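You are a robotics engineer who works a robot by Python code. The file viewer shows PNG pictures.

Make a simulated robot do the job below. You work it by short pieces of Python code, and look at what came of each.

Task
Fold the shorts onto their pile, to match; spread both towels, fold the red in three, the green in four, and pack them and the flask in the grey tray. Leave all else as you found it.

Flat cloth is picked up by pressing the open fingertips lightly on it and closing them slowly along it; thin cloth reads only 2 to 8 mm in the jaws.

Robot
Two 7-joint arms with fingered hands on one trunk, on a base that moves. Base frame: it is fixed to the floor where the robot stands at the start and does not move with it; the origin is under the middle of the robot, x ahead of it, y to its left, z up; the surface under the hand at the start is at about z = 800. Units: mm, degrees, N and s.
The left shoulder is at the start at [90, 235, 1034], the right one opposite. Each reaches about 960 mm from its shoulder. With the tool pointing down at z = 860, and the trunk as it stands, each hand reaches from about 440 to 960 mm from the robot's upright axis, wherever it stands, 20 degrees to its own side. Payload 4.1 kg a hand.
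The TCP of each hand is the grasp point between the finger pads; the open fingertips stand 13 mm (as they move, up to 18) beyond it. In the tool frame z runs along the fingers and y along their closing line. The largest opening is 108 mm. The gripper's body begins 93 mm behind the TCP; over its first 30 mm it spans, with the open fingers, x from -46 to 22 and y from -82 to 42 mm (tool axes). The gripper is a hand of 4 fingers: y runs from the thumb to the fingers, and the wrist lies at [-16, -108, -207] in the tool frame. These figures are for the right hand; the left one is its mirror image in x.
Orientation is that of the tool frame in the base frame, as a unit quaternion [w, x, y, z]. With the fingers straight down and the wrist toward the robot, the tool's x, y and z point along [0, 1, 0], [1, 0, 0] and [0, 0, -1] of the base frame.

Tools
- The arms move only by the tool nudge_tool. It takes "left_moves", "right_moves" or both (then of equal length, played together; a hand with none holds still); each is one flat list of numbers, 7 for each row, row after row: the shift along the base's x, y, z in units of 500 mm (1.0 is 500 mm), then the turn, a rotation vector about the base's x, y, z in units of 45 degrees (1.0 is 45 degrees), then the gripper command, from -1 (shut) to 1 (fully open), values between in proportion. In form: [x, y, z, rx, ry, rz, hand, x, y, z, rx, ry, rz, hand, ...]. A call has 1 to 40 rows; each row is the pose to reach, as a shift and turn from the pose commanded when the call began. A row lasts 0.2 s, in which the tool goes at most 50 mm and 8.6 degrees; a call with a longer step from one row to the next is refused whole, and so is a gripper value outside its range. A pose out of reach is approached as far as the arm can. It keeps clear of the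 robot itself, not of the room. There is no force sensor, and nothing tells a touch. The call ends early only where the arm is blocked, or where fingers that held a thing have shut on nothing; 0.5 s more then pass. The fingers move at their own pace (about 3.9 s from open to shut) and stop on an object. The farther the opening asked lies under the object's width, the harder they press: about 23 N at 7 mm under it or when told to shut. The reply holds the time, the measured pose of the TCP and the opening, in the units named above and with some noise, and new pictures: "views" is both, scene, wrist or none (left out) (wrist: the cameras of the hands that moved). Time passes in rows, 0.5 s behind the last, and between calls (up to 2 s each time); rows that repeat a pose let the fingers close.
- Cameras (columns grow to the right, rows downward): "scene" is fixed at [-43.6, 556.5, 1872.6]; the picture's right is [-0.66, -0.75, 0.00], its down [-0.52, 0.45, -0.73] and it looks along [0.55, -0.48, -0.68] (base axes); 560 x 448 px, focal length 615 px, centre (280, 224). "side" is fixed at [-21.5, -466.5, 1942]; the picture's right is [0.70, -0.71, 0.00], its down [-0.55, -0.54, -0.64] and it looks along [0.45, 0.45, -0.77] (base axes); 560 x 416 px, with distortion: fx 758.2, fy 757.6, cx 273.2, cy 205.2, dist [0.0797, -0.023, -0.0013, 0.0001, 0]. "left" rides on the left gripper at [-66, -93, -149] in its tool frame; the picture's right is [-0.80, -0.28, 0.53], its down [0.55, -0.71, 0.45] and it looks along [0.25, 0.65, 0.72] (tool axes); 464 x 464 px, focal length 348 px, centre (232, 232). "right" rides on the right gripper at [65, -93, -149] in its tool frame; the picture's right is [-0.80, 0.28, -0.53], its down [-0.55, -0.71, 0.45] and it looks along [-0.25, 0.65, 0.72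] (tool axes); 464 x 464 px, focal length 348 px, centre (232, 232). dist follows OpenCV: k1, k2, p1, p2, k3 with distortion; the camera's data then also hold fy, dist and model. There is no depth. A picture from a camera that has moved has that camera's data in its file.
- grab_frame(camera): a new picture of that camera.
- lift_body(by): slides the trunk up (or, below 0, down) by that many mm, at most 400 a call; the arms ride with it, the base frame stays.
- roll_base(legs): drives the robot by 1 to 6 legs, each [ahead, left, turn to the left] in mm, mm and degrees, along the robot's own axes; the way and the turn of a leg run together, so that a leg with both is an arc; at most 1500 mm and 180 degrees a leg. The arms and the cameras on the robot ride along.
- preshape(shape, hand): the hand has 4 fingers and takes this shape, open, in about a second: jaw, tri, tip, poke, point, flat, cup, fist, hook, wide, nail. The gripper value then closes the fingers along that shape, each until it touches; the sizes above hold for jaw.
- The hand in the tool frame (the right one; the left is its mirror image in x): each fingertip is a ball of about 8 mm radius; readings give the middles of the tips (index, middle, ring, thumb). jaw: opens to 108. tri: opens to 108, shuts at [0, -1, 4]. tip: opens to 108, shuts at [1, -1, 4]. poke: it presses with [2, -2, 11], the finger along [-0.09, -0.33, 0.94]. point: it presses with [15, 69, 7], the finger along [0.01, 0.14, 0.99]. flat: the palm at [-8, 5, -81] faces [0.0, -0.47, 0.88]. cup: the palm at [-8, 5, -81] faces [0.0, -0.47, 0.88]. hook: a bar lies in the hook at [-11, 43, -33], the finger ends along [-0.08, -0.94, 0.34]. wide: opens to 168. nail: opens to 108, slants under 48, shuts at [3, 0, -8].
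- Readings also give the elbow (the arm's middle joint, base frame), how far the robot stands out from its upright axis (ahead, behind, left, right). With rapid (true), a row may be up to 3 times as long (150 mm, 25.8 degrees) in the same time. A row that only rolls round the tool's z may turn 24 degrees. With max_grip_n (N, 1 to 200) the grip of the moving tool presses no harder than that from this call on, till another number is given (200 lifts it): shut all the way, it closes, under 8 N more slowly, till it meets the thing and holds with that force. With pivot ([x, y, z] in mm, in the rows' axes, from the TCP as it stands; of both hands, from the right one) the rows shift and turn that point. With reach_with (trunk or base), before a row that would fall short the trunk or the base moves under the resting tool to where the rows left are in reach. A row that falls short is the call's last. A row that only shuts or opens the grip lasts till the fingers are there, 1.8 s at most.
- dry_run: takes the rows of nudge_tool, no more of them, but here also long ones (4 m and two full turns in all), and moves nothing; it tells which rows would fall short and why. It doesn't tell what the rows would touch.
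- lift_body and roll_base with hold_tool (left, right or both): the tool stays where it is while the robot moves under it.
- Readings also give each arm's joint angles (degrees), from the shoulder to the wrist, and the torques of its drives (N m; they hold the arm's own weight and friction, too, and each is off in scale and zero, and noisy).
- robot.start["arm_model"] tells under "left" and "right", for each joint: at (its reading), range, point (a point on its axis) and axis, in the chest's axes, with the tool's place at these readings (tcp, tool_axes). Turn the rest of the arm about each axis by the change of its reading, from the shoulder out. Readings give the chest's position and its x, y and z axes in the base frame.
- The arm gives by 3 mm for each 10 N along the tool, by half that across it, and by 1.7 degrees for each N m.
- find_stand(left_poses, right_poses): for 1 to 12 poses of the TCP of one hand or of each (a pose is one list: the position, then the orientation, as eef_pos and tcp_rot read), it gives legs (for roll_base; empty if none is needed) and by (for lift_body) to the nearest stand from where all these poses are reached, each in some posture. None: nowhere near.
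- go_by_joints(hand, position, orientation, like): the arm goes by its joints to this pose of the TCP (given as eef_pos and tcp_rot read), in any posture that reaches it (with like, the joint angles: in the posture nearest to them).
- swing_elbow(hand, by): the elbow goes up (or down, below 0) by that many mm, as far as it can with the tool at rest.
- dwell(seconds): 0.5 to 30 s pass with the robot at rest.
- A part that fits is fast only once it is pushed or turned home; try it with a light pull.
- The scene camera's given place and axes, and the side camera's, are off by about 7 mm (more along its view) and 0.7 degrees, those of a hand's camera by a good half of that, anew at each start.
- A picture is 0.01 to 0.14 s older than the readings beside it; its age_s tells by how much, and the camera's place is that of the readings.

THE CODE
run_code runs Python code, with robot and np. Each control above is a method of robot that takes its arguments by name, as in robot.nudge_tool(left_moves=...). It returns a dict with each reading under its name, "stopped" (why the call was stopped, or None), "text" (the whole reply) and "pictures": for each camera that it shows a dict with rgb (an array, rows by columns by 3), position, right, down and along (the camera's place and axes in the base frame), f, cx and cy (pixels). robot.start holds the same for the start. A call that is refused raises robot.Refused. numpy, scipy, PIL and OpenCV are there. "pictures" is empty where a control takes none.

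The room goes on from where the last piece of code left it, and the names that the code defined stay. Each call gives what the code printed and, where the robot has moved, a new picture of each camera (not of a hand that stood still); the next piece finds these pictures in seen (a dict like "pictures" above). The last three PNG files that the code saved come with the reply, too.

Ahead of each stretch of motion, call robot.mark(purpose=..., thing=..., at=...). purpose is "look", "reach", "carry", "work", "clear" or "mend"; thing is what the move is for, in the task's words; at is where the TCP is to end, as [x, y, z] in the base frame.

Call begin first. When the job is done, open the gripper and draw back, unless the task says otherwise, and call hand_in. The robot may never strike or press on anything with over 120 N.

Request:
begin()

```text
The code runs in /workdir/runs/start0.
t: 0.0
left_eef_pos: [617.0, 271.3, 1007.4]
left_tcp_rot: [-0.001, 0.708, 0.707, 0.001]
left_grip_width: 107.7
left_shape: jaw
left_fingertips: [[-9.2, 61.6, 4.0], [10.0, 62.2, 4.1], [27.3, 60.7, 0.3], [7.6, -61.0, 1.9]]
left_joint angles: [67.7, 69.4, -35.7, 123.2, 70.7, -96.2, 62.1]
left_joint torques: [16.82, 6.63, 8.61, -1.42, -1.31, 0.33, -0.08]
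left_elbow: [330.0, 535.0, 1053.0]
right_eef_pos: [590.0, -325.8, 1102.7]
right_tcp_rot: [-0.001, 0.707, 0.707, -0.001]
right_grip_width: 107.9
right_shape: jaw
right_fingertips: [[8.9, 61.3, 4.5], [-10.4, 62.0, 4.3], [-28.9, 62.0, 0.1], [-6.8, -61.5, 2.4]]
right_joint angles: [76.5, 78.5, -32.7, 117.5, 83.9, -98.4, 54.7]
right_joint torques: [18.4, 6.94, 8.25, -1.04, -1.46, 0.53, 0.15]
right_elbow: [291.0, -553.0, 1115.0]
trunk travel left (down, up): [-528.0, 412.0]
robot x, y, heading: [-1.6, 1.2, 0.2]
stands out: [700.0, 290.0, 610.0, 630.0]
chest position: [4.0, -0.2, 1021.2]
chest axes: [[1.0, 0.0001, -0.0039], [-0.0001, 1.0, 0.0002], [0.0039, -0.0002, 1.0]]
at 0 s; pictures: scene, right, left, side
```

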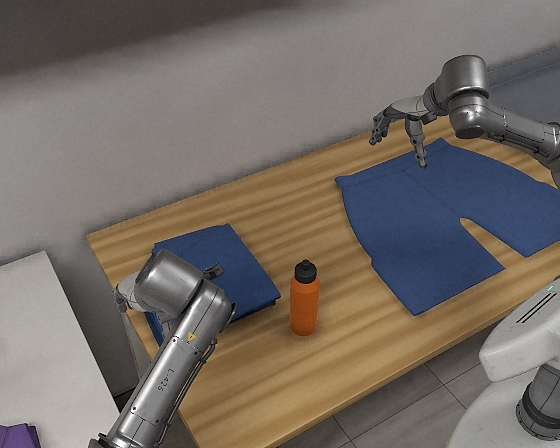

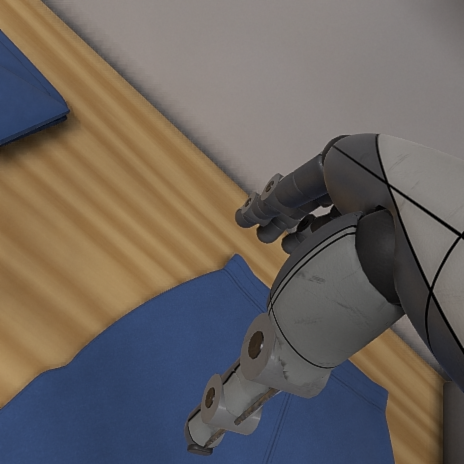

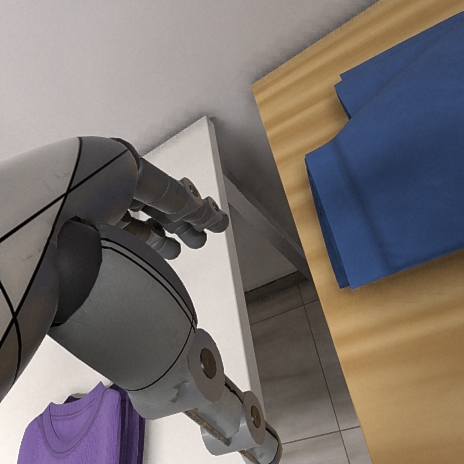

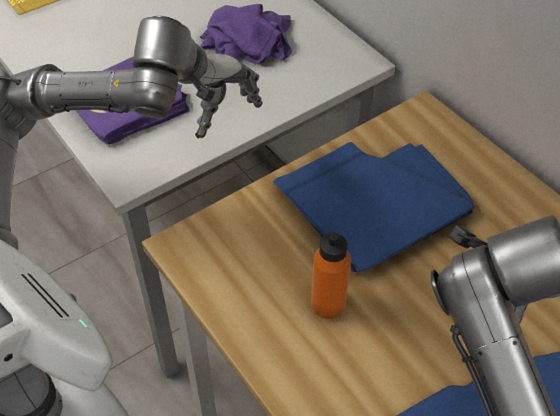

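```python
import numpy as np, cv2
from PIL import Image
print(robot.start.keys())
for k,v in robot.start.items():
    if k not in('pictures','text'): print(k, v)
for k,p in robot.start['pictures'].items():
    print(k,{a:(b if a!='rgb' else b.shape) for a,b in p.items()})
def save(p,name,s=2):
    im=Image.fromarray(p['rgb'] if isinstance(p,dict) else p)
    im=im.resize((im.width*s,im.height*s),Image.LANCZOS); im.save(name)
save(robot.start['pictures']['scene'],'scene0.png')
save(robot.start['pictures']['side'],'side0.png')
print([m for m in dir(robot) if not m.startswith('_')])
```

```text
dict_keys(['stopped', 'text', 't', 'left_eef_pos', 'left_tcp_rot', 'left_grip_width', 'left_shape', 'left_fingertips', 'left_joint angles', 'left_joint torques', 'left_elbow', 'right_eef_pos', 'right_tcp_rot', 'right_grip_width', 'right_shape', 'right_fingertips', 'right_joint angles', 'right_joint torques', 'right_elbow', 'trunk travel left (down, up)', 'robot x, y, heading', 'stands out', 'chest position', 'chest axes', 'pictures', 'arm_model'])
stopped None
t 0.0
left_eef_pos [617.0, 271.3, 1007.4]
left_tcp_rot [-0.001, 0.708, 0.707, 0.001]
left_grip_width 107.7
left_shape jaw
left_fingertips [[-9.2, 61.6, 4.0], [10.0, 62.2, 4.1], [27.3, 60.7, 0.3], [7.6, -61.0, 1.9]]
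left_joint angles [67.7, 69.4, -35.7, 123.2, 70.7, -96.2, 62.1]
left_joint torques [16.82, 6.63, 8.61, -1.42, -1.31, 0.33, -0.08]
left_elbow [330.0, 535.0, 1053.0]
right_eef_pos [590.0, -325.8, 1102.7]
right_tcp_rot [-0.001, 0.707, 0.707, -0.001]
right_grip_width 107.9
right_shape jaw
right_fingertips [[8.9, 61.3, 4.5], [-10.4, 62.0, 4.3], [-28.9, 62.0, 0.1], [-6.8, -61.5, 2.4]]
right_joint angles [76.5, 78.5, -32.7, 117.5, 83.9, -98.4, 54.7]
right_joint torques [18.4, 6.94, 8.25, -1.04, -1.46, 0.53, 0.15]
right_elbow [291.0, -553.0, 1115.0]
trunk travel left (down, up) [-528.0, 412.0]
robot x, y, heading [-1.6, 1.2, 0.2]
stands out [700.0, 290.0, 610.0, 630.0]
chest position [4.0, -0.2, 1021.2]
chest axes [[1.0, 0.0001, -0.0039], [-0.0001, 1.0, 0.0002], [0.0039, -0.0002, 1.0]]
arm_model {'left': {'at': [67.69, 69.41, -35.66, 123.24, 70.75, -96.2, 62.07], 'range': [[-66.0, 170.0], [-23.0, 147.0], [-147.0, 147.0], [2.0, 144.0], [-164.0, 164.0], [-115.0, 115.0], [-172.0, 172.0]], 'point': [[66.1, 165.8, 0.5], [86.1, 235.4, 13.5], [151.2, 330.1, 15.0], [326.2, 534.7, 32.8], [385.8, 454.7, 79.7], [499.5, 287.7, 197.3], [532.9, 287.7, 153.6]], 'axis': [[0.0011, -0.9554, -0.2954], [0.3761, -0.2733, 0.8854], [-0.5667, -0.8238, -0.0135], [0.3763, -0.2442, -0.8937], [-0.3025, 0.8794, -0.3676], [-0.7027, -0.4663, -0.5374], [-0.6075, 0.0002, 0.7943]], 'slides': [False, False, False, False, False, False, False], 'tcp': [609.2, 271.5, -8.9], 'tool_axes': [[0.002, 1.0, 0.0013], [1.0, -0.002, 0.0072], [0.0072, 0.0013, -1.0]]}, 'right': {'at': [76.5, 78.47, -32.69, 117.54, 83.89, -98.39, 54.73], 'range': [[-66.0, 170.0], [-23.0, 147.0], [-147.0, 147.0], [2.0, 144.0], [-164.0, 164.0], [-115.0, 115.0], [-172.0, 172.0]], 'point': [[66.1, -165.5, 0.6], [87.1, -234.2, 16.6], [140.7, -334.2,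 34.3], [286.5, -553.2, 94.5], [347.6, -485.5, 156.5], [471.8, -341.7, 292.6], [505.2, -341.7, 248.9]], 'axis': [[-0.0011, -0.9553, 0.2957], [-0.2299, -0.2875, -0.9298], [0.4666, -0.871, 0.1539], [-0.5946, -0.1801, 0.7836], [0.3648, 0.8081, 0.4625], [0.6491, -0.5768, 0.4959], [0.6072, 0.0001, -0.7946]], 'slides': [False, False, False, False, False, False, False], 'tcp': [581.4, -325.5, 86.4], 'tool_axes': [[-0.0007, 1.0, -0.0003], [1.0, 0.0007, 0.0067], [0.0067, -0.0003, -1.0]]}}
scene {'position': array([ -43.6,  556.5, 1872.6]), 'right': array([-0.6572, -0.7537,  0.    ]), 'down': array([-0.5154,  0.4494, -0.7297]), 'along': array([ 0.5499, -0.4796, -0.6838]), 'f': 615.4, 'cx': 280.0, 'cy': 224.0, 'age_s': 0.044, 'rgb': (448, 560, 3)}
right {'position': array([ 498.3, -260.3, 1251. ]), 'right': array([ 0.2836, -0.7974,  0.5328]), 'down': array([-0.7061, -0.5495, -0.4466]), 'along': array([ 0.6489, -0.2495, -0.7188]), 'f': 348.1, 'cx': 232.0, 'cy': 232.0, 'age_s': 0.047, 'rgb': (464, 464, 3)}
left {'position': array([ 523.2,  207.3, 1157.4]), 'right': array([-0.2853, -0.7965, -0.5331]), 'down': array([-0.7044,  0.5516, -0.4469]), 'along': array([ 0.65  ,  0.2479, -0.7183]), 'f': 348.1, 'cx': 232.0, 'cy': 232.0, 'age_s': 0.023, 'rgb': (464, 464, 3)}
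side {'position': array([ -21.5, -466.5, 1942. ]), 'right': array([ 0.7043, -0.7099,  0.    ]), 'down': array([-0.5465, -0.5422, -0.6382]), 'along': array([ 0.4531,  0.4495, -0.7698]), 'f': 758.2, 'cx': 273.2, 'cy': 205.2, 'fy': 757.6, 'dist': array([ 0.0797, -0.023 , -0.0013,  0.0001,  0.    ]), 'model': 'radial', 'age_s': 0.038, 'rgb': (416, 560, 3)}
['Refused', 'start']
at 0 s; pictures: scene0.png, side0.png
```

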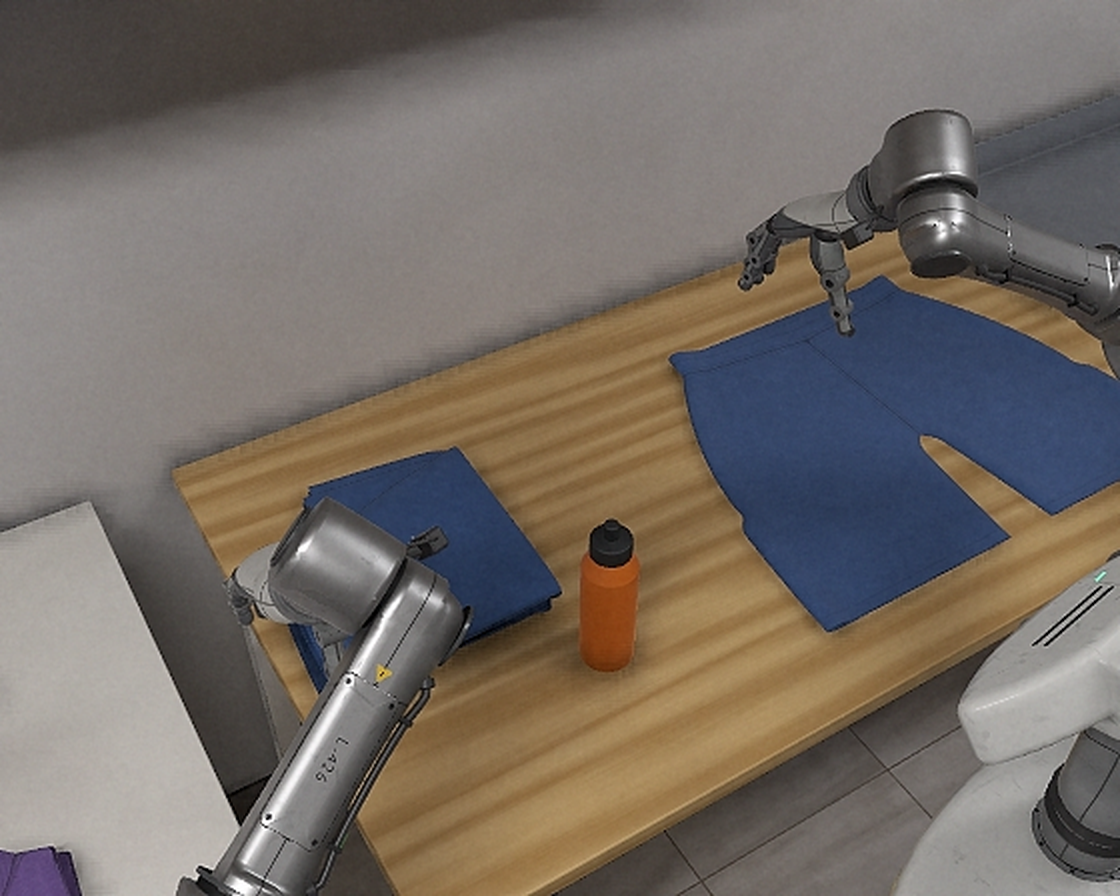

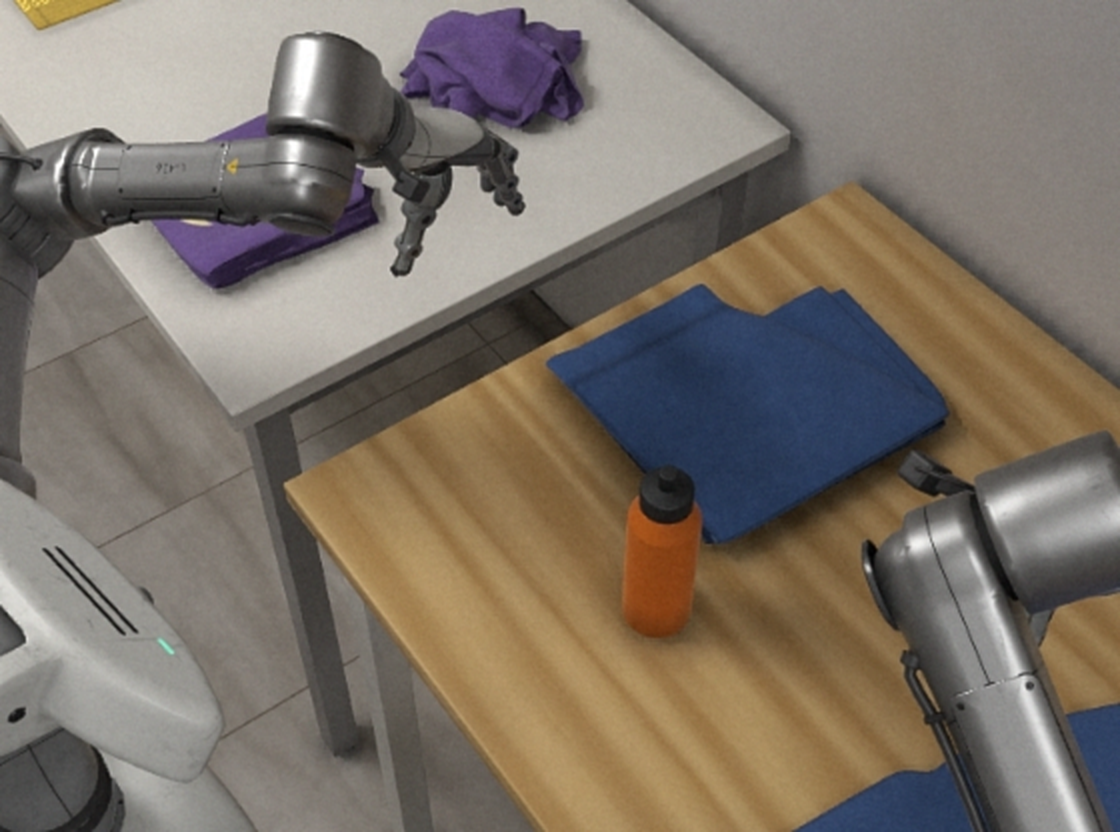

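```python
from PIL import ImageDraw
from scipy.spatial.transform import Rotation as Rot
def proj(p,P):
    P=np.asarray(P,float); d=P-np.asarray(p['position'])
    x=d@np.asarray(p['right']); y=d@np.asarray(p['down']); z=d@np.asarray(p['along'])
    x=x/z; y=y/z
    if 'dist' in p and p['dist'] is not None:
        k1,k2,p1,p2,k3=p['dist']; r2=x*x+y*y
        rad=1+k1*r2+k2*r2*r2+k3*r2**3
        x,y=x*rad+2*p1*x*y+p2*(r2+2*x*x), y*rad+p1*(r2+2*y*y)+2*p2*x*y
        bad=r2>0.8
    else: bad=np.zeros_like(z,bool)
    u=p['f']*x+p['cx']; v=p.get('fy',p['f'])*y+p['cy']
    u=np.where((z<=1)|bad,-1e4,u)
    return np.stack([u,v],-1)
def ray(p,uv):
    u,v=uv
    x=(u-p['cx'])/p['f']; y=(v-p['cy'])/p.get('fy',p['f'])
    if 'dist' in p and p['dist'] is not None:
        k1,k2,p1,p2,k3=p['dist']; x0,y0=x,y
        for i in range(20):
            r2=x*x+y*y; rad=1+k1*r2+k2*r2*r2+k3*r2**3
            x,y=(x0-2*p1*x*y-p2*(r2+2*x*x))/rad,(y0-p1*(r2+2*y*y)-2*p2*x*y)/rad
    d=x*np.asarray(p['right'])+y*np.asarray(p['down'])+np.asarray(p['along'])
    return np.asarray(p['position'],float),d/np.linalg.norm(d)
def bp(p,uv,z=800):
    o,d=ray(p,uv); return o+d*(z-o[2])/d[2]
def tri(*obs):
    A=np.zeros((3,3));b=np.zeros(3)
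    for p,uv in obs:
        o,d=ray(p,uv); M=np.eye(3)-np.outer(d,d); A+=M; b+=M@o
    X=np.linalg.solve(A,b)
    return X,[round(float(np.linalg.norm(np.cross(X-ray(p,uv)[0],ray(p,uv)[1]))),1) for p,uv in obs]
def ortho(p,xr,yr,z=800,s=1.0,grid=100,name=None,pts=None):
    # picture: up=+x, left=+y
    H=int((xr[1]-xr[0])*s); W=int((yr[1]-yr[0])*s)
    X=xr[1]-(np.arange(H)+.5)/s; Y=yr[1]-(np.arange(W)+.5)/s
    XX,YY=np.meshgrid(X,Y,indexing='ij')
    uv=proj(p,np.stack([XX,YY,np.full_like(XX,z)],-1)).astype(np.float32)
    im=cv2.remap(np.ascontiguousarray(p['rgb']),uv[...,0]-.5,uv[...,1]-.5,cv2.INTER_CUBIC,borderValue=0)
    I=Image.fromarray(im)
    if grid:
        D=ImageDraw.Draw(I,'RGBA')
        for x in range(int(np.ceil(xr[0]/grid))*grid,int(xr[1])+1,grid):
            r=(xr[1]-x)*s; D.line([(0,r),(W,r)],fill=(255,255,255,70)); D.text((2,r),str(x),fill=(255,255,0,255))
        for y in range(int(np.ceil(yr[0]/grid))*grid,int(yr[1])+1,grid):
            c=(yr[1]-y)*s; D.line([(c,0),(c,H)],fill=(255,255,255,70)); D.text((c+2,2),str(y),fill=(255,255,0,255))
    if pts is not None:
        D=ImageDraw.Draw(I,'RGBA')
        for q in pts:
            r=(xr[1]-q[0])*s;c=(yr[1]-q[1])*s; D.ellipse([c-3,r-3,c+3,r+3],outline=(255,0,255,255))
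    if name: I.save(name)
    return I
S0=robot.start['pictures']
ortho(S0['scene'],(150,1100),(-1100,700),s=0.8,name='o1.png')
ortho(S0['side'],(150,1100),(-400,1400),s=0.8,name='o2.png')
```

```text
at 0 s; pictures: o1.png, o2.png
```

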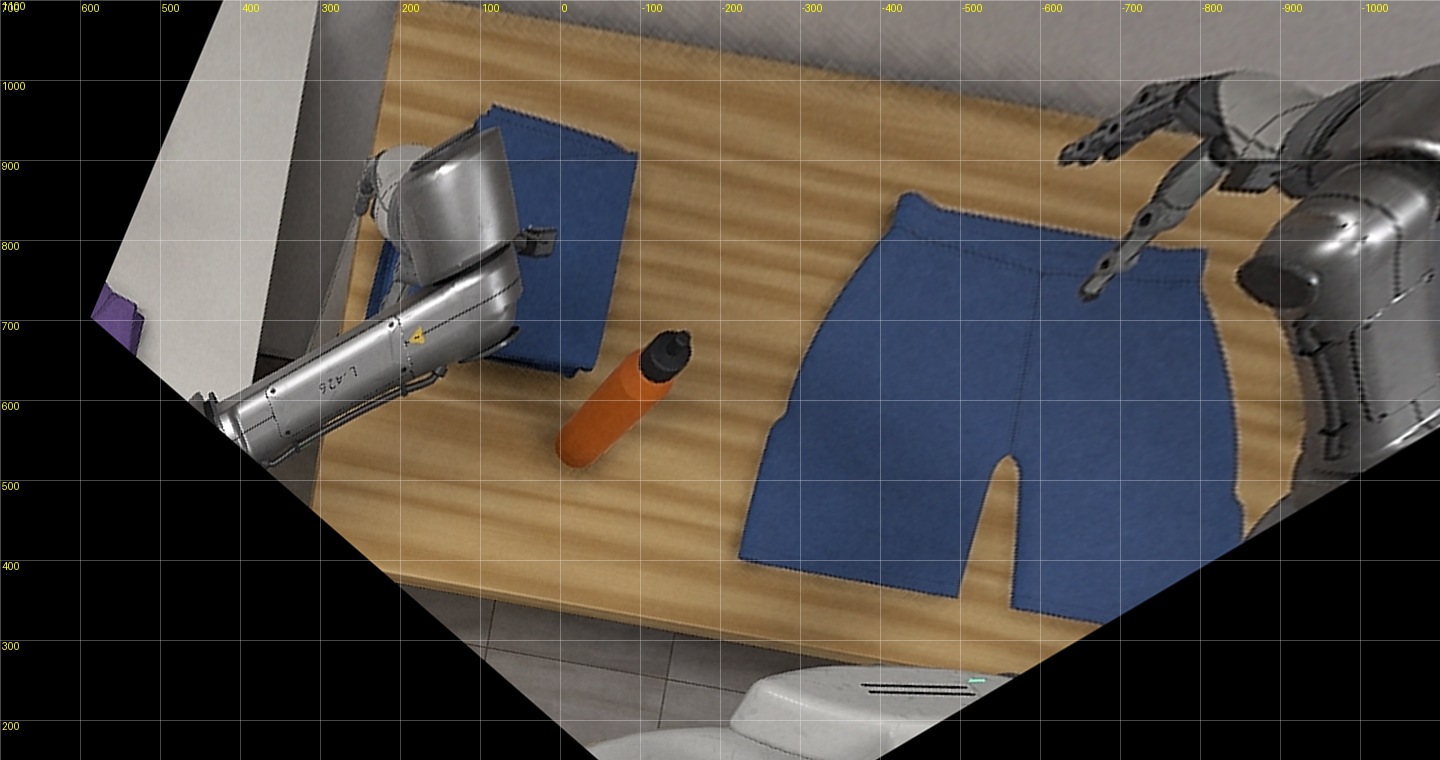

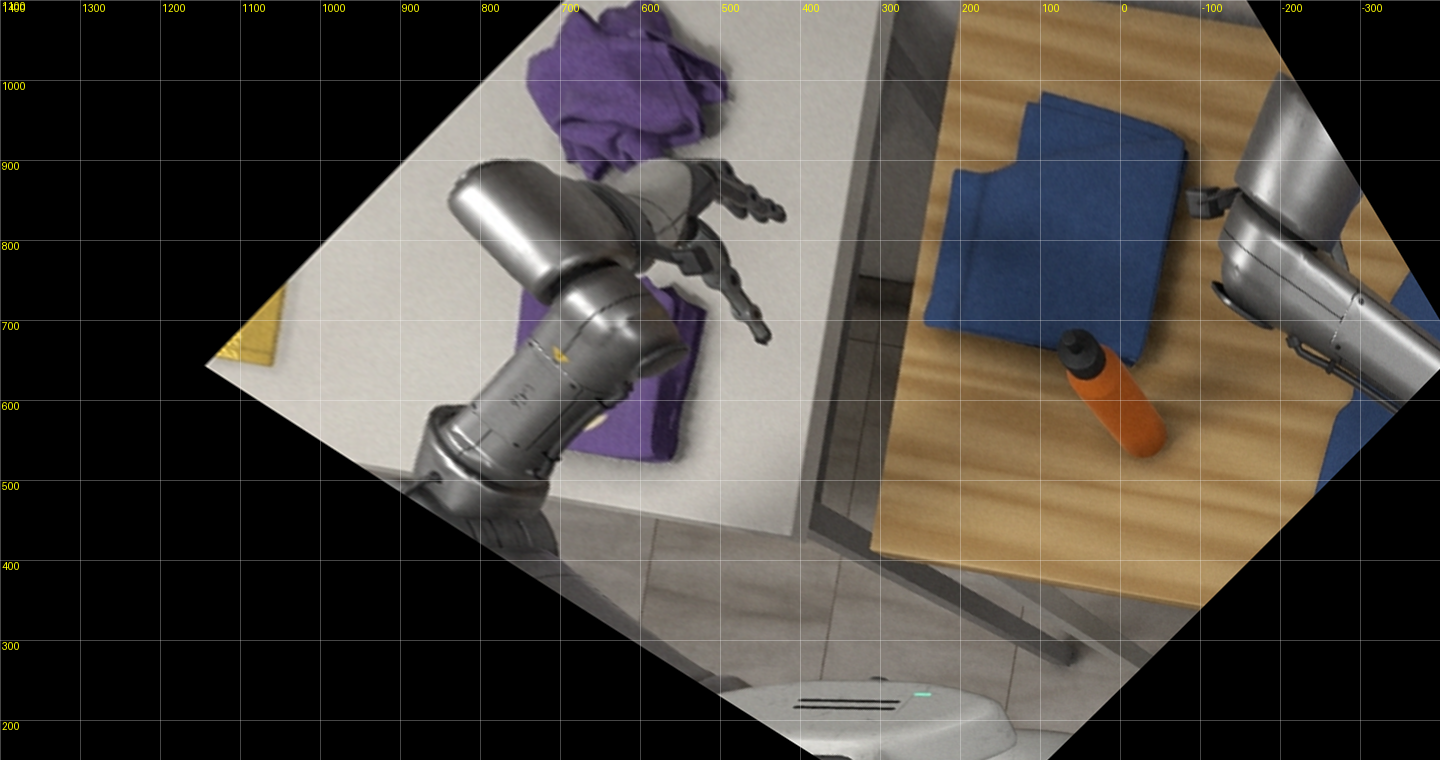

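```python
import time
def grab(cam,n=4):
    acc=None
    for i in range(n):
        r=robot.grab_frame(camera=cam); p=r['pictures'][cam]
        acc=p['rgb'].astype(np.float32) if acc is None else acc+p['rgb']
    q=dict(p); q['rgb']=np.clip(acc/n+.5,0,255).astype(np.uint8); return q
def crop(p,box,s,name,gamma=1.0,tick=20):
    a=p['rgb'] if isinstance(p,dict) else p
    if gamma!=1: a=(255*(a/255.)**gamma).astype(np.uint8)
    im=Image.fromarray(a).crop(box); im=im.resize((int(im.width*s),int(im.height*s)),Image.BICUBIC)
    D=ImageDraw.Draw(im,'RGBA')
    if tick:
        for x in range((box[0]//tick+1)*tick,box[2],tick):
            D.line([((x-box[0])*s,0),((x-box[0])*s,8)],fill=(255,255,0,255)); D.text(((x-box[0])*s+2,8),str(x),fill=(255,255,0,255))
        for y in range((box[1]//tick+1)*tick,box[3],tick):
            D.line([(0,(y-box[1])*s),(8,(y-box[1])*s)],fill=(255,255,0,255)); D.text((10,(y-box[1])*s-4),str(y),fill=(255,255,0,255))
    if name: im.save(name)
    return im
t0=time.time()
A0={c:grab(c,5) for c in ['scene','side','left','right']}
print(time.time()-t0)
crop(A0['side'],(260,120,490,290),5,'c1.png',0.7)
crop(A0['left'],(280,0,464,310),3.5,'c2.png',0.7)
crop(A0['scene'],(130,210,300,360),6,'c3.png',0.7)
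```

```text
5.958703279495239
at 0 s; pictures: c1.png, c2.png, c3.png
```

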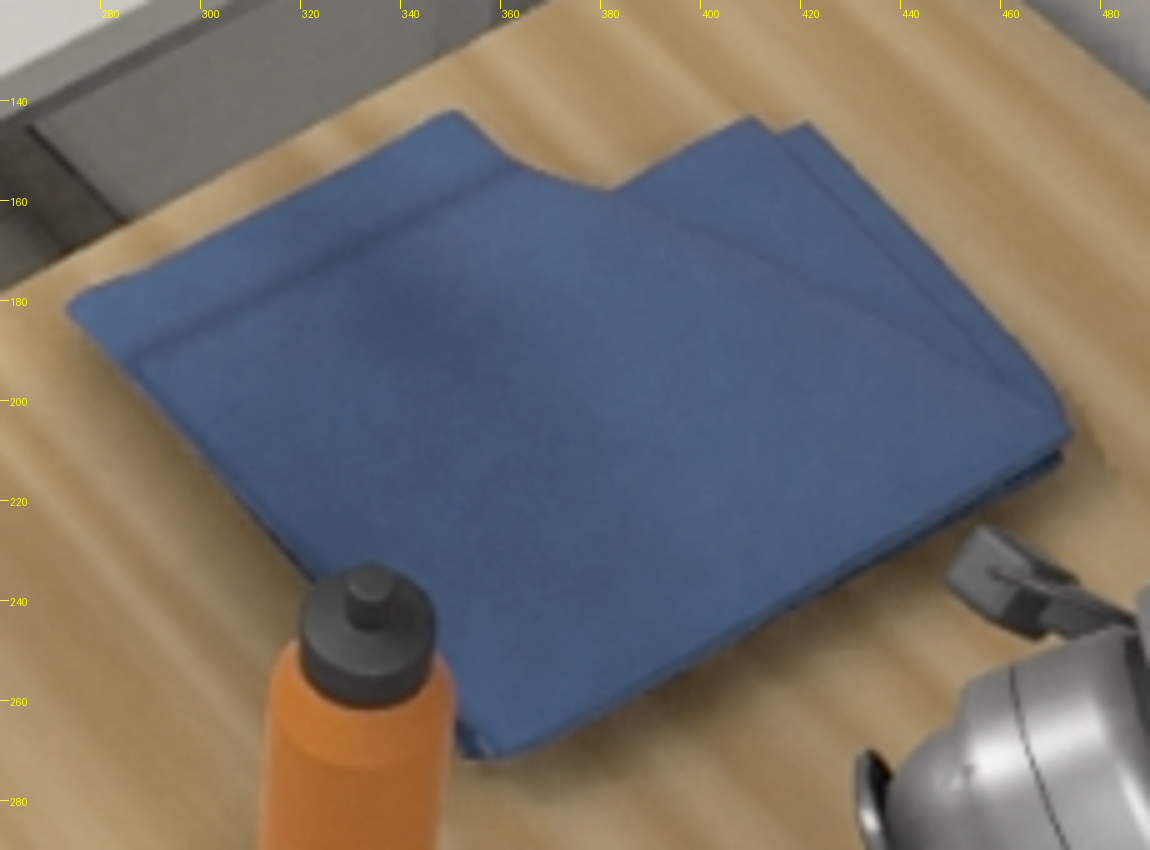

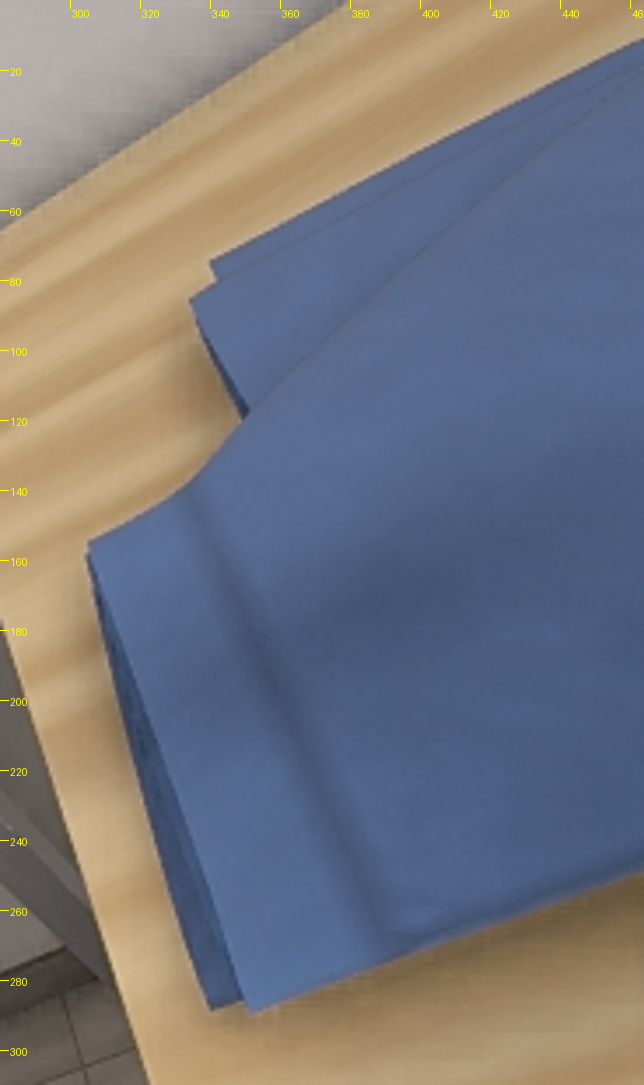

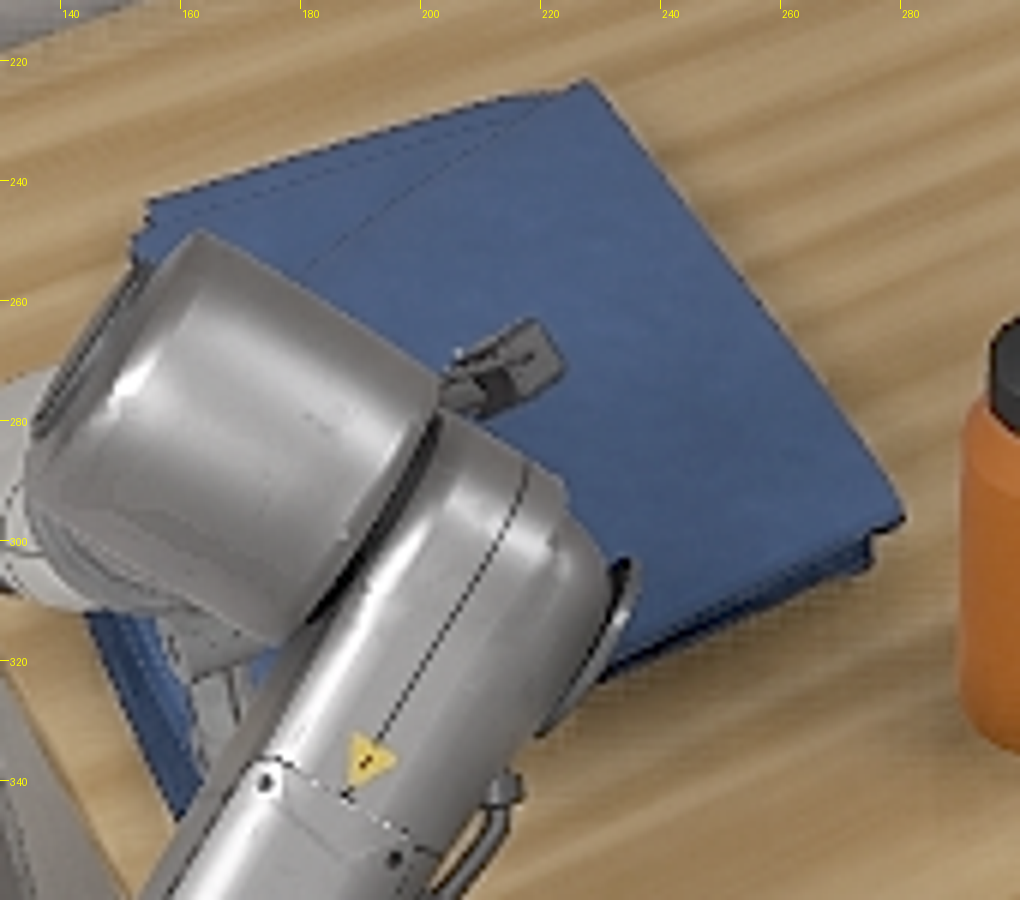

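```python
sd,sc,lf,rt=A0['side'],A0['scene'],A0['left'],A0['right']
np.set_printoptions(precision=1,suppress=True)
print('waist near',tri((sd,(273.4,182)),(lf,(352.3,289))))
print('waist far',tri((sd,(351,142)),(lf,(305,154.6))))
print('hem1',tri((sd,(410.3,143.2)),(lf,(334,85.5)),(sc,(151.7,249.5))))
print('hem2',tri((sd,(421.5,144.4)),(lf,(340,74.5)),(sc,(154.3,243.5))))
print('fold far',tri((sd,(474.4,206.6)),(sc,(227.7,223)),(rt,(70,111))))
print('fold near',tri((sd,(361,271)),(sc,(281,296.3))))
print('table far-left corner',tri((sd,(428,91)),(lf,(251,84)),(sc,(86,234.5))))
print('flask top',tri((sd,(333.8,236)),(sc,(305.8,261))))
crop(rt,(0,0,232,232),4,'c1.png',0.7)
crop(rt,(0,220,464,464),2.5,'c2.png',0.7)
crop(sc,(320,110,560,330),5,'c3.png',0.7)
```

```text
waist near (array([675.5, 228. , 823.9]), [3.1, 3.1])
waist far (array([864.2, 188.8, 826.6]), [2.1, 2.1])
hem1 (array([948.2, 103.3, 818.4]), [6.1, 3.3, 7.2])
hem2 (array([963.7,  86.1, 815.8]), [6.2, 3.4, 7.0])
fold far (array([903.8, -90. , 816.4]), [5.8, 6.6, 3.9])
fold near (array([633.9, -31.8, 818. ]), [7.0, 7.0])
table far-left corner (array([1126. ,  189.7,  794.4]), [4.7, 3.4, 7.6])
flask top (array([552.4, -27.4, 997. ]), [3.9, 3.9])
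at 0 s; pictures: c1.png, c2.png, c3.png
```

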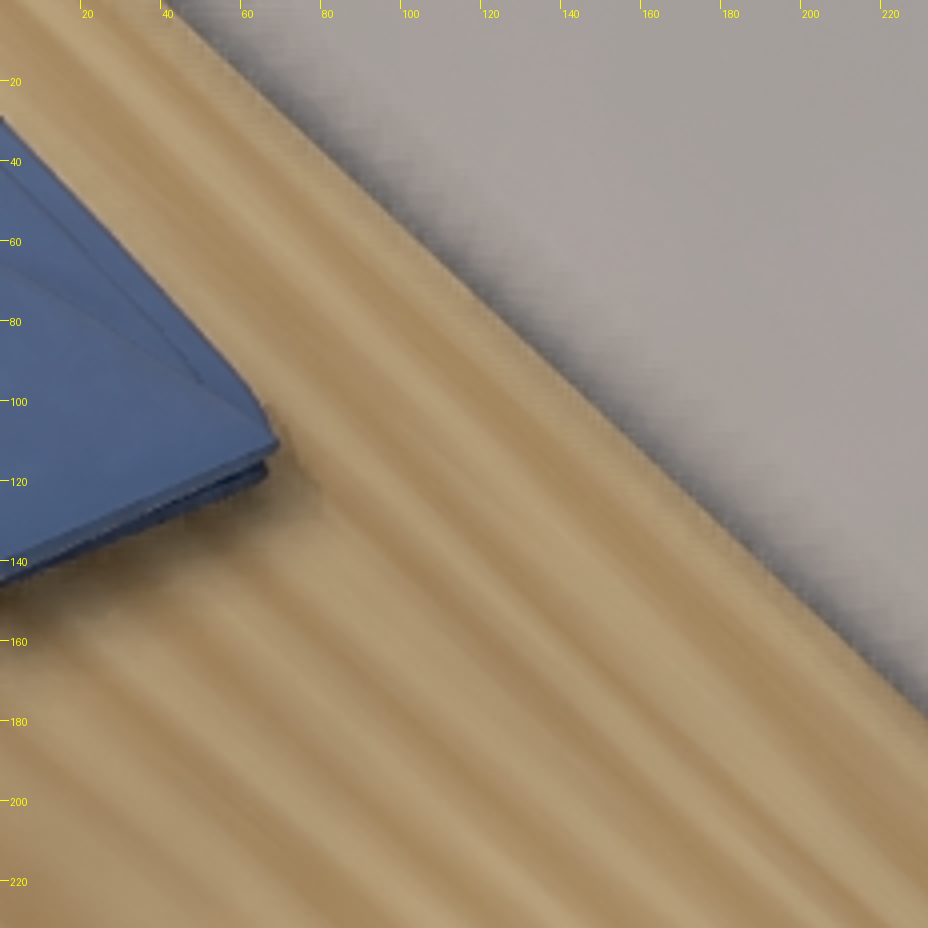

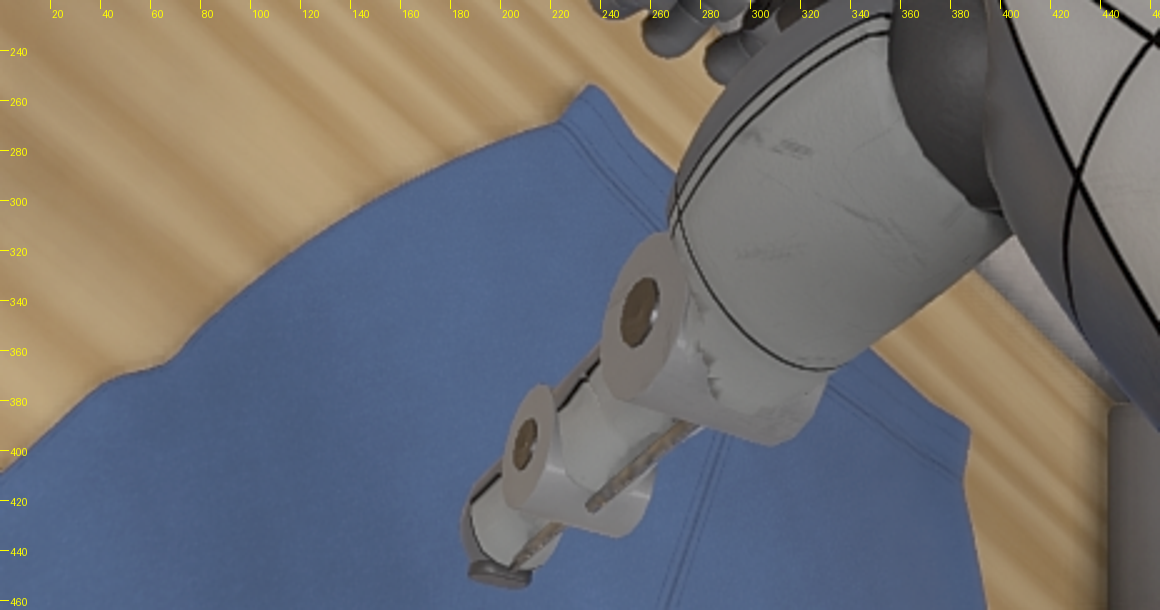

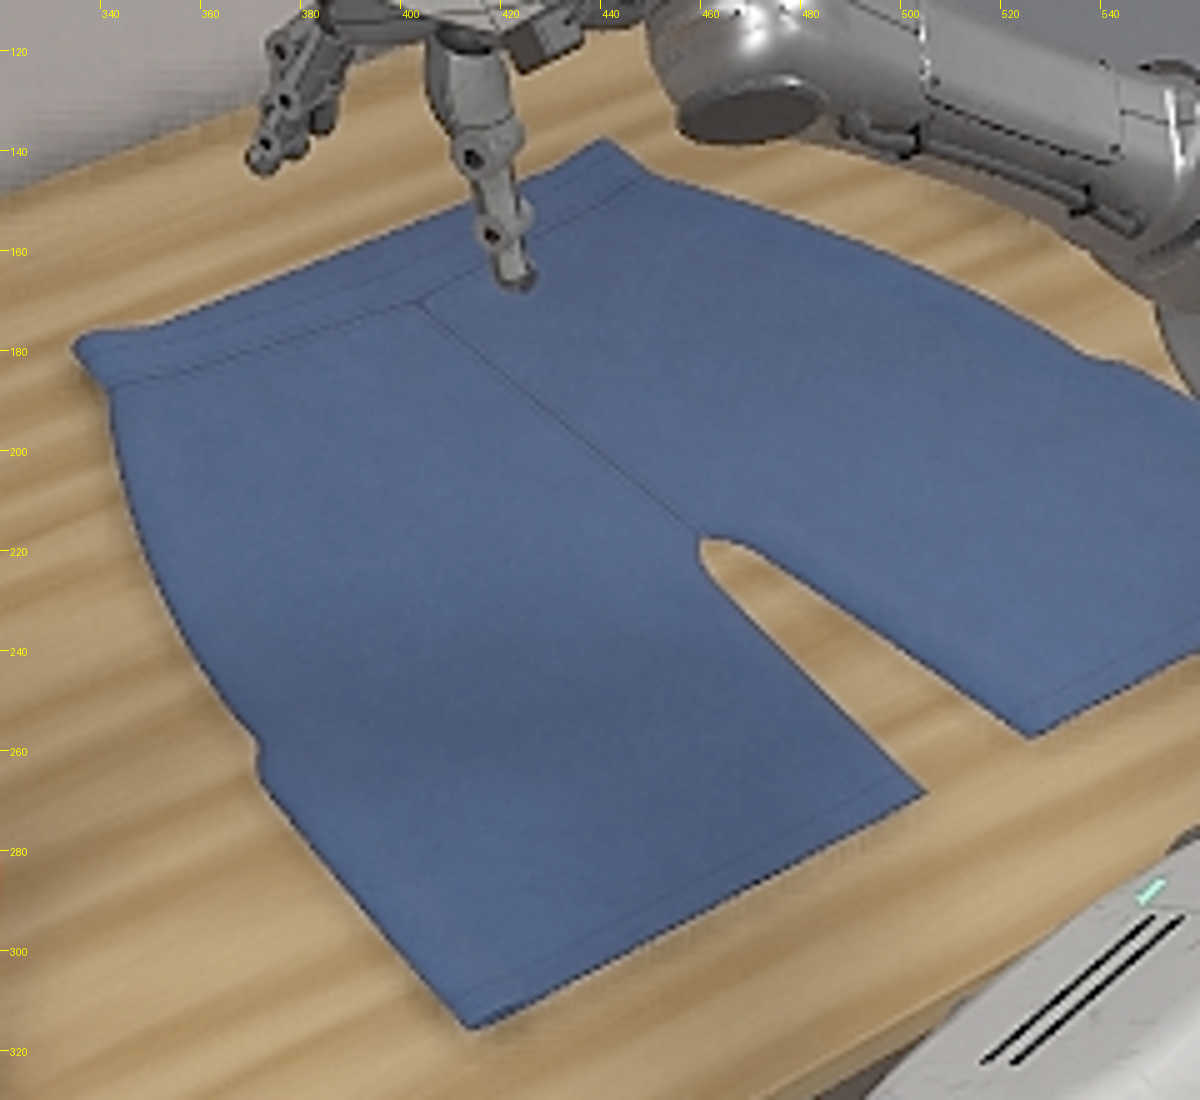

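```python
print('waistL',tri((sc,(334.3,179)),(rt,(236,253))))
print('waistR',tri((sc,(441,137.3)),(rt,(388,392))))
print('notchL',tri((sc,(371.7,259)),(rt,(66,365))))
pts={'waistL':(334.3,179),'waistR':(441,137.3),'hemL_out':(414.5,316),'hemL_in':(505.5,268.4),'hemR_in':(526,257.6),'crotch':(460.5,217.5),'wmid':(403.5,170)}
for k,v in pts.items(): print(k,bp(sc,v,800))
print('far right corner',bp(rt,(443,381),798))
print('near left corner',bp(sd,(142.5,243.5),798))
for uv in [(275,442),(400,378),(480,335)]: print(bp(sc,uv,798))
ortho(rt,(400,1300),(-1300,200),s=0.8,name='o1.png')
crop(sc,(400,20,560,200),6,'c1.png',0.7)
crop(sc,(180,280,560,448),3,'c2.png',0.7)
```

```text
waistL (array([ 873.3, -441.7,  788.5]), [4.8, 4.8])
waistR (array([ 810.6, -850.7,  774. ]), [4.9, 4.9])
notchL (array([ 595.4, -294.3,  781.6]), [3.3, 3.3])
waistL [ 857.4 -428.5  800. ]
waistR [ 788.2 -809.8  800. ]
hemL_out [ 401.8 -224.2  800. ]
hemL_in [ 352.4 -497.   800. ]
hemR_in [ 340.4 -564.6  800. ]
crotch [ 531.6 -562.6  800. ]
wmid [ 758.1 -603.5  800. ]
far right corner [  898.5 -1007.4   798. ]
near left corner [412.7 309.8 798. ]
[381.4 198.1 798. ]
[319.5 -81.1 798. ]
[ 277.1 -291.5  798. ]
at 0 s; pictures: o1.png, c1.png, c2.png
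```

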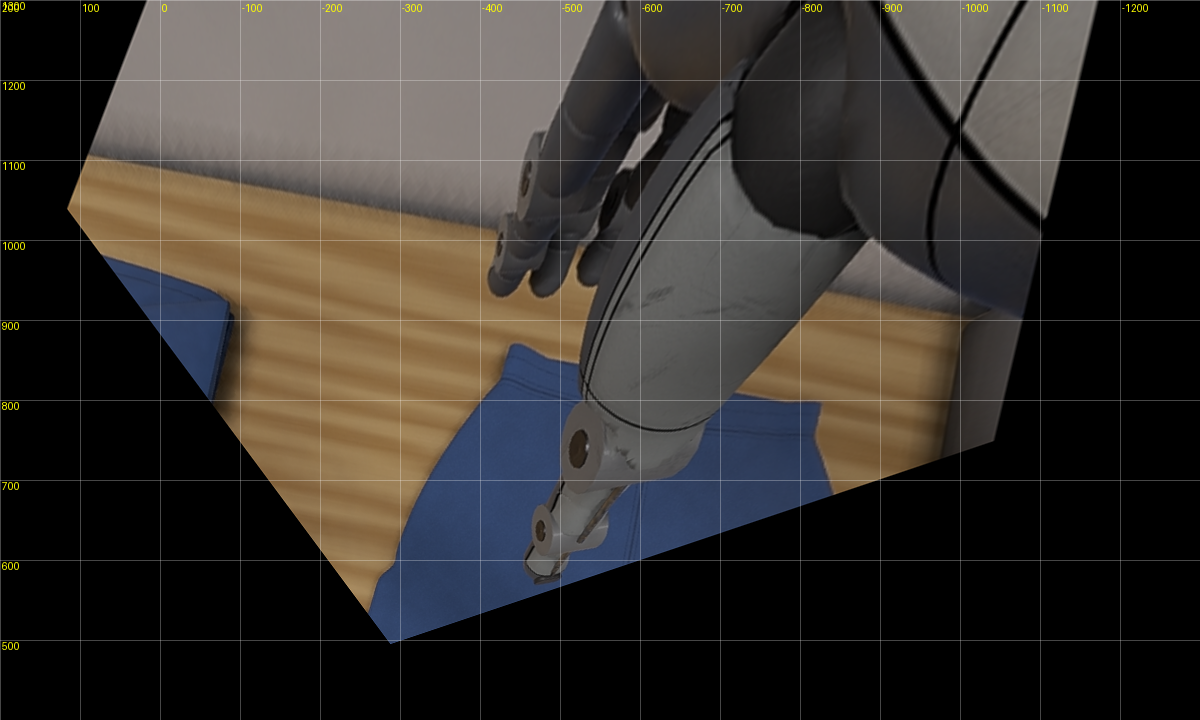

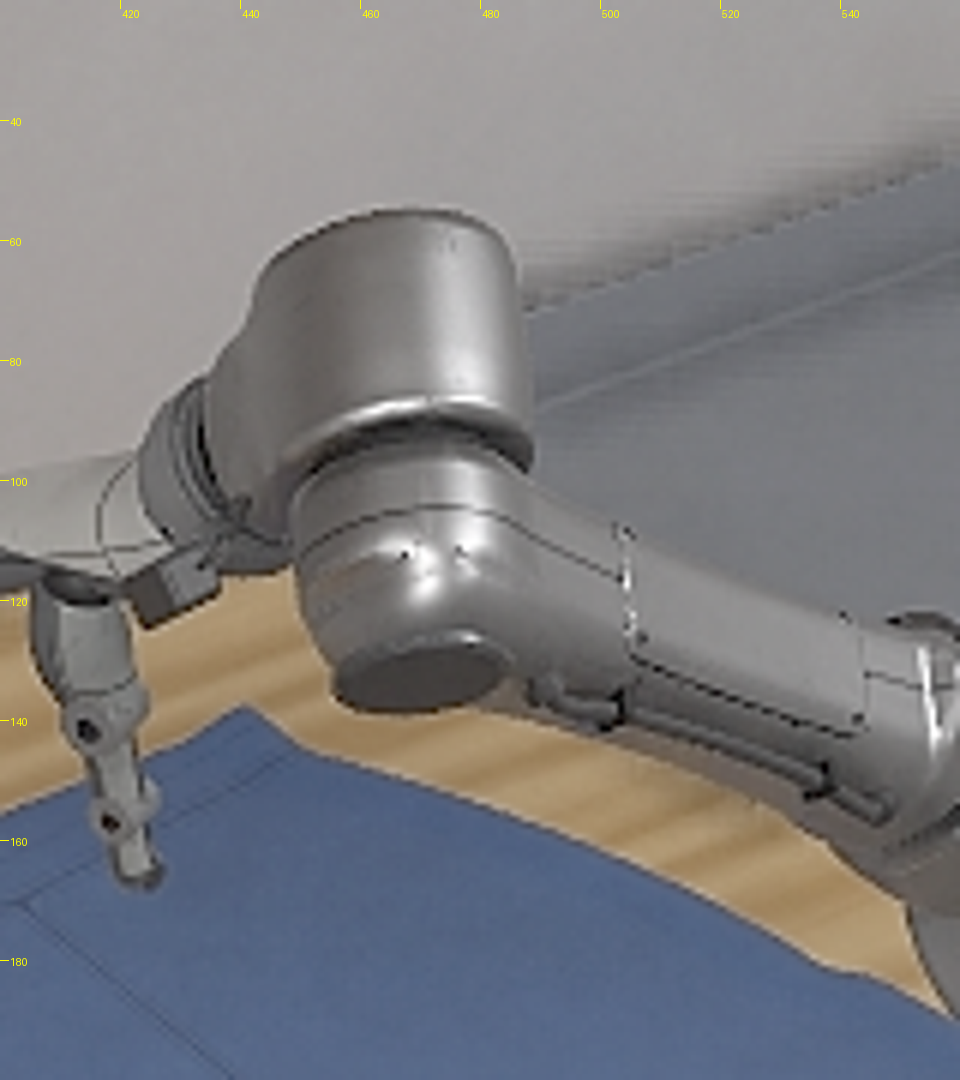

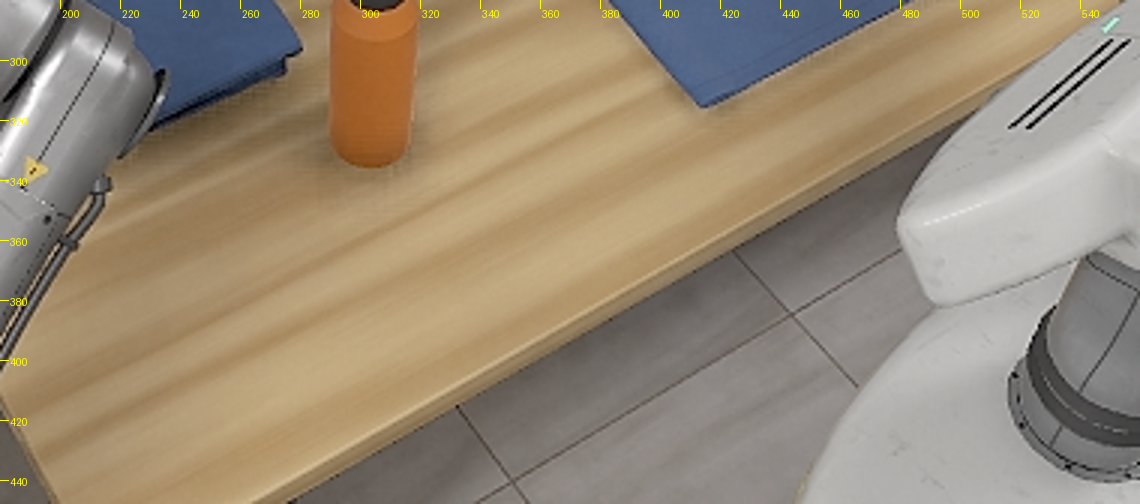

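```python
from scipy.optimize import least_squares
AM=robot.start['arm_model']
class Arm:
    def __init__(s,m):
        s.q0=np.radians(m['at']); s.rng=np.radians(m['range']); s.P=np.array(m['point'],float); s.A=np.array(m['axis'],float)
        s.A/=np.linalg.norm(s.A,axis=1)[:,None]
        s.tcp=np.array(m['tcp'],float); s.R=Rot.from_matrix(np.array(m['tool_axes']).T).as_matrix()
        s.K=[np.array([[0,-a[2],a[1]],[a[2],0,-a[0]],[-a[1],a[0],0]]) for a in s.A]; s.K2=[k@k for k in s.K]
    def fk(s,q):
        R=np.eye(3);t=np.zeros(3);pts=np.zeros((7,3));ax=np.zeros((7,3))
        for i in range(7):
            pts[i]=R@s.P[i]+t; ax[i]=R@s.A[i]
            d=q[i]-s.q0[i]; Ri=np.eye(3)+np.sin(d)*s.K[i]+(1-np.cos(d))*s.K2[i]
            t=t+R@(s.P[i]-Ri@s.P[i]); R=R@Ri
        return R@s.tcp+t,R@s.R,pts,ax
    def ik(s,p,R,q=None,it=60,marg=np.radians(3),pref=None):
        q=s.q0.copy() if q is None else q.copy()
        lo,hi=s.rng[:,0]+marg,s.rng[:,1]-marg
        for k in range(it):
            x,Rx,pts,ax=s.fk(q)
            E=R@Rx.T; w=.5*np.array([E[2,1]-E[1,2],E[0,2]-E[2,0],E[1,0]-E[0,1]])
            c=(np.trace(E)-1)/2; n=np.linalg.norm(w); w=w*(np.arctan2(n,c)/n) if n>1e-9 else w
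            e=np.r_[(p-x)/300,w]
            if np.linalg.norm(e)<1e-3 and k>2: break
            J=np.r_[np.cross(ax,x-pts).T/300,ax.T]
            free=np.ones(7)
            for _ in range(3):
                Jf=J*free; Ji=Jf.T@np.linalg.inv(Jf@Jf.T+2e-3*np.eye(6)); dq=Ji@e
                if k<it-20:
                    tgt=(s.q0 if pref is None else pref)
                    dq+=(np.eye(7)-Ji@Jf)@(0.05*(tgt-q)*free)*(k<8)
                hit=((q+dq>hi)&(q>=hi-1e-6))|((q+dq<lo)&(q<=lo+1e-6))
                if not (hit&(free>0)).any(): break
                free[hit]=0
            m=np.abs(dq).max()
            if m>.3: dq*=.3/m
            q=np.clip(q+dq,lo,hi)
        x,Rx,pts,ax=s.fk(q)
        return q,np.linalg.norm(p-x)+300*np.linalg.norm(Rot.from_matrix(R@Rx.T).as_rotvec()),pts
ARM={h:Arm(AM[h]) for h in('left','right')}
RD=np.array([[0,1,0],[1,0,0],[0,0,-1.]]).T
def Rz(a): return Rot.from_euler('z',a,degrees=True).as_matrix()
def Rax(ax,a): ax=np.asarray(ax,float); return Rot.from_rotvec(ax/np.linalg.norm(ax)*np.radians(a)).as_matrix()
TH=-9.8
def T2B(u,v,z=0): return Rz(TH)@np.array([u,v,z],float)
def B2T(p): p=np.asarray(p,float); return Rz(-TH)@(p if len(p)==3 else np.r_[p,0])
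a=ARM['left']
print('upper',np.linalg.norm(a.P[3]-a.P[1]),'fore',np.linalg.norm(a.P[5]-a.P[3]))
# reach map, left hand, tool down, for some yaws and chest heights
for cz in (1021,1150):
  for yaw in (0,-45,-90,45):
    print('chest',cz,'yaw',yaw)
    for x in range(1000,299,-100):
        row=''
        for y in range(700,-501,-100):
            q,e,_=a.ik(np.array([x-4,y,812.-cz]),Rz(yaw)@RD)
            row+=' #' if e<3 else ' .'
        print(x,row)
```

```text
upper 384.18874267734606 fore 343.65991910608375
chest 1021 yaw 0
1000  . . . . . . . . . . . . .
900  . . . # # # # . . . . . .
800  . # # # # # # # # # . . .
700  # # # # # # # # # # # . .
600  # # # # # # # # # # # . .
500  # # # # . . . # # # # # .
400  # # # . . . . . # # # # .
300  # # . . . . . . . # # . .
chest 1021 yaw -45
1000  . . . . . . . . . . . . .
900  . . . . . . . . . . . . .
800  . . . # # # # # # # . . .
700  . # # # # # # # # # # . .
600  # # # # # # # # # # # # .
500  # # # # # # # # # # # # .
400  # # # # . . . . # # # # .
300  # # # . . . . . . # # # .
chest 1021 yaw -90
1000  . . . . . . . . . . . . .
900  . . . . . . . . . . . . .
800  . . . . . # # . . . . . .
700  . . # # # # # # # # . . .
600  . # # # # # # # # # # . .
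500  # # # # # # # # # # # # .
400  # # # # # . . . # # # # .
300  # # # # . . . . . # # # .
chest 1021 yaw 45
1000  . . . . . . . . . . . . .
900  . . . # # # . . . . . . .
800  . # # # # # # # . . . . .
700  # # # # # # # # # # . . .
600  # # # # # # # # # # . . .
500  # # # # . . # # # # # . .
400  # # . . . . . . # # # . .
300  # . . . . . . . . # # . .
chest 1150 yaw 0
1000  . . . . . . . . . . . . .
900  . . . . # # # . . . . . .
800  . # # # # # # # # . . . .
700  # # # # # # # # # # . . .
600  # # # # # # # # # # # . .
500  # # # # # # # # # # # . .
400  # . # # . . # # # # # . .
300  # # # . . . . . # # # . .
chest 1150 yaw -45
1000  . . . . . . . . . . . . .
900  . . . . . . . . . . . . .
800  . . . # # # # # # . . . .
700  . # # # # # # # # # # . .
600  # # # # # # # # # # # . .
500  # # # # # # # # # # # # .
400  # # # # # . . # # # # # .
300  . # # . . . . . # # # # .
chest 1150 yaw -90
1000  . . . . . . . . . . . . .
900  . . . . . . . . . . . . .
800  . . . . . . . . . . . . .
700  . . . # # # # # # # . . .
600  . # # # # # # # # # # . .
500  # # # # # # # # # # # # .
400  # # # # # # # # # # # # .
300  # # # # . . . . # # # # .
chest 1150 yaw 45
1000  . . . . . . . . . . . . .
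900  . . . . . . . . . . . . .
800  . # # # # # # # . . . . .
700  # # # # # # # # # . . . .
600  # # # # # # # # # # . . .
500  # # # # # # # # # # . . .
400  # # # # # . . . . . . . .
300  # # # . . . . . . . . . .
at 0 s; pictures: none, as the robot has not moved
```

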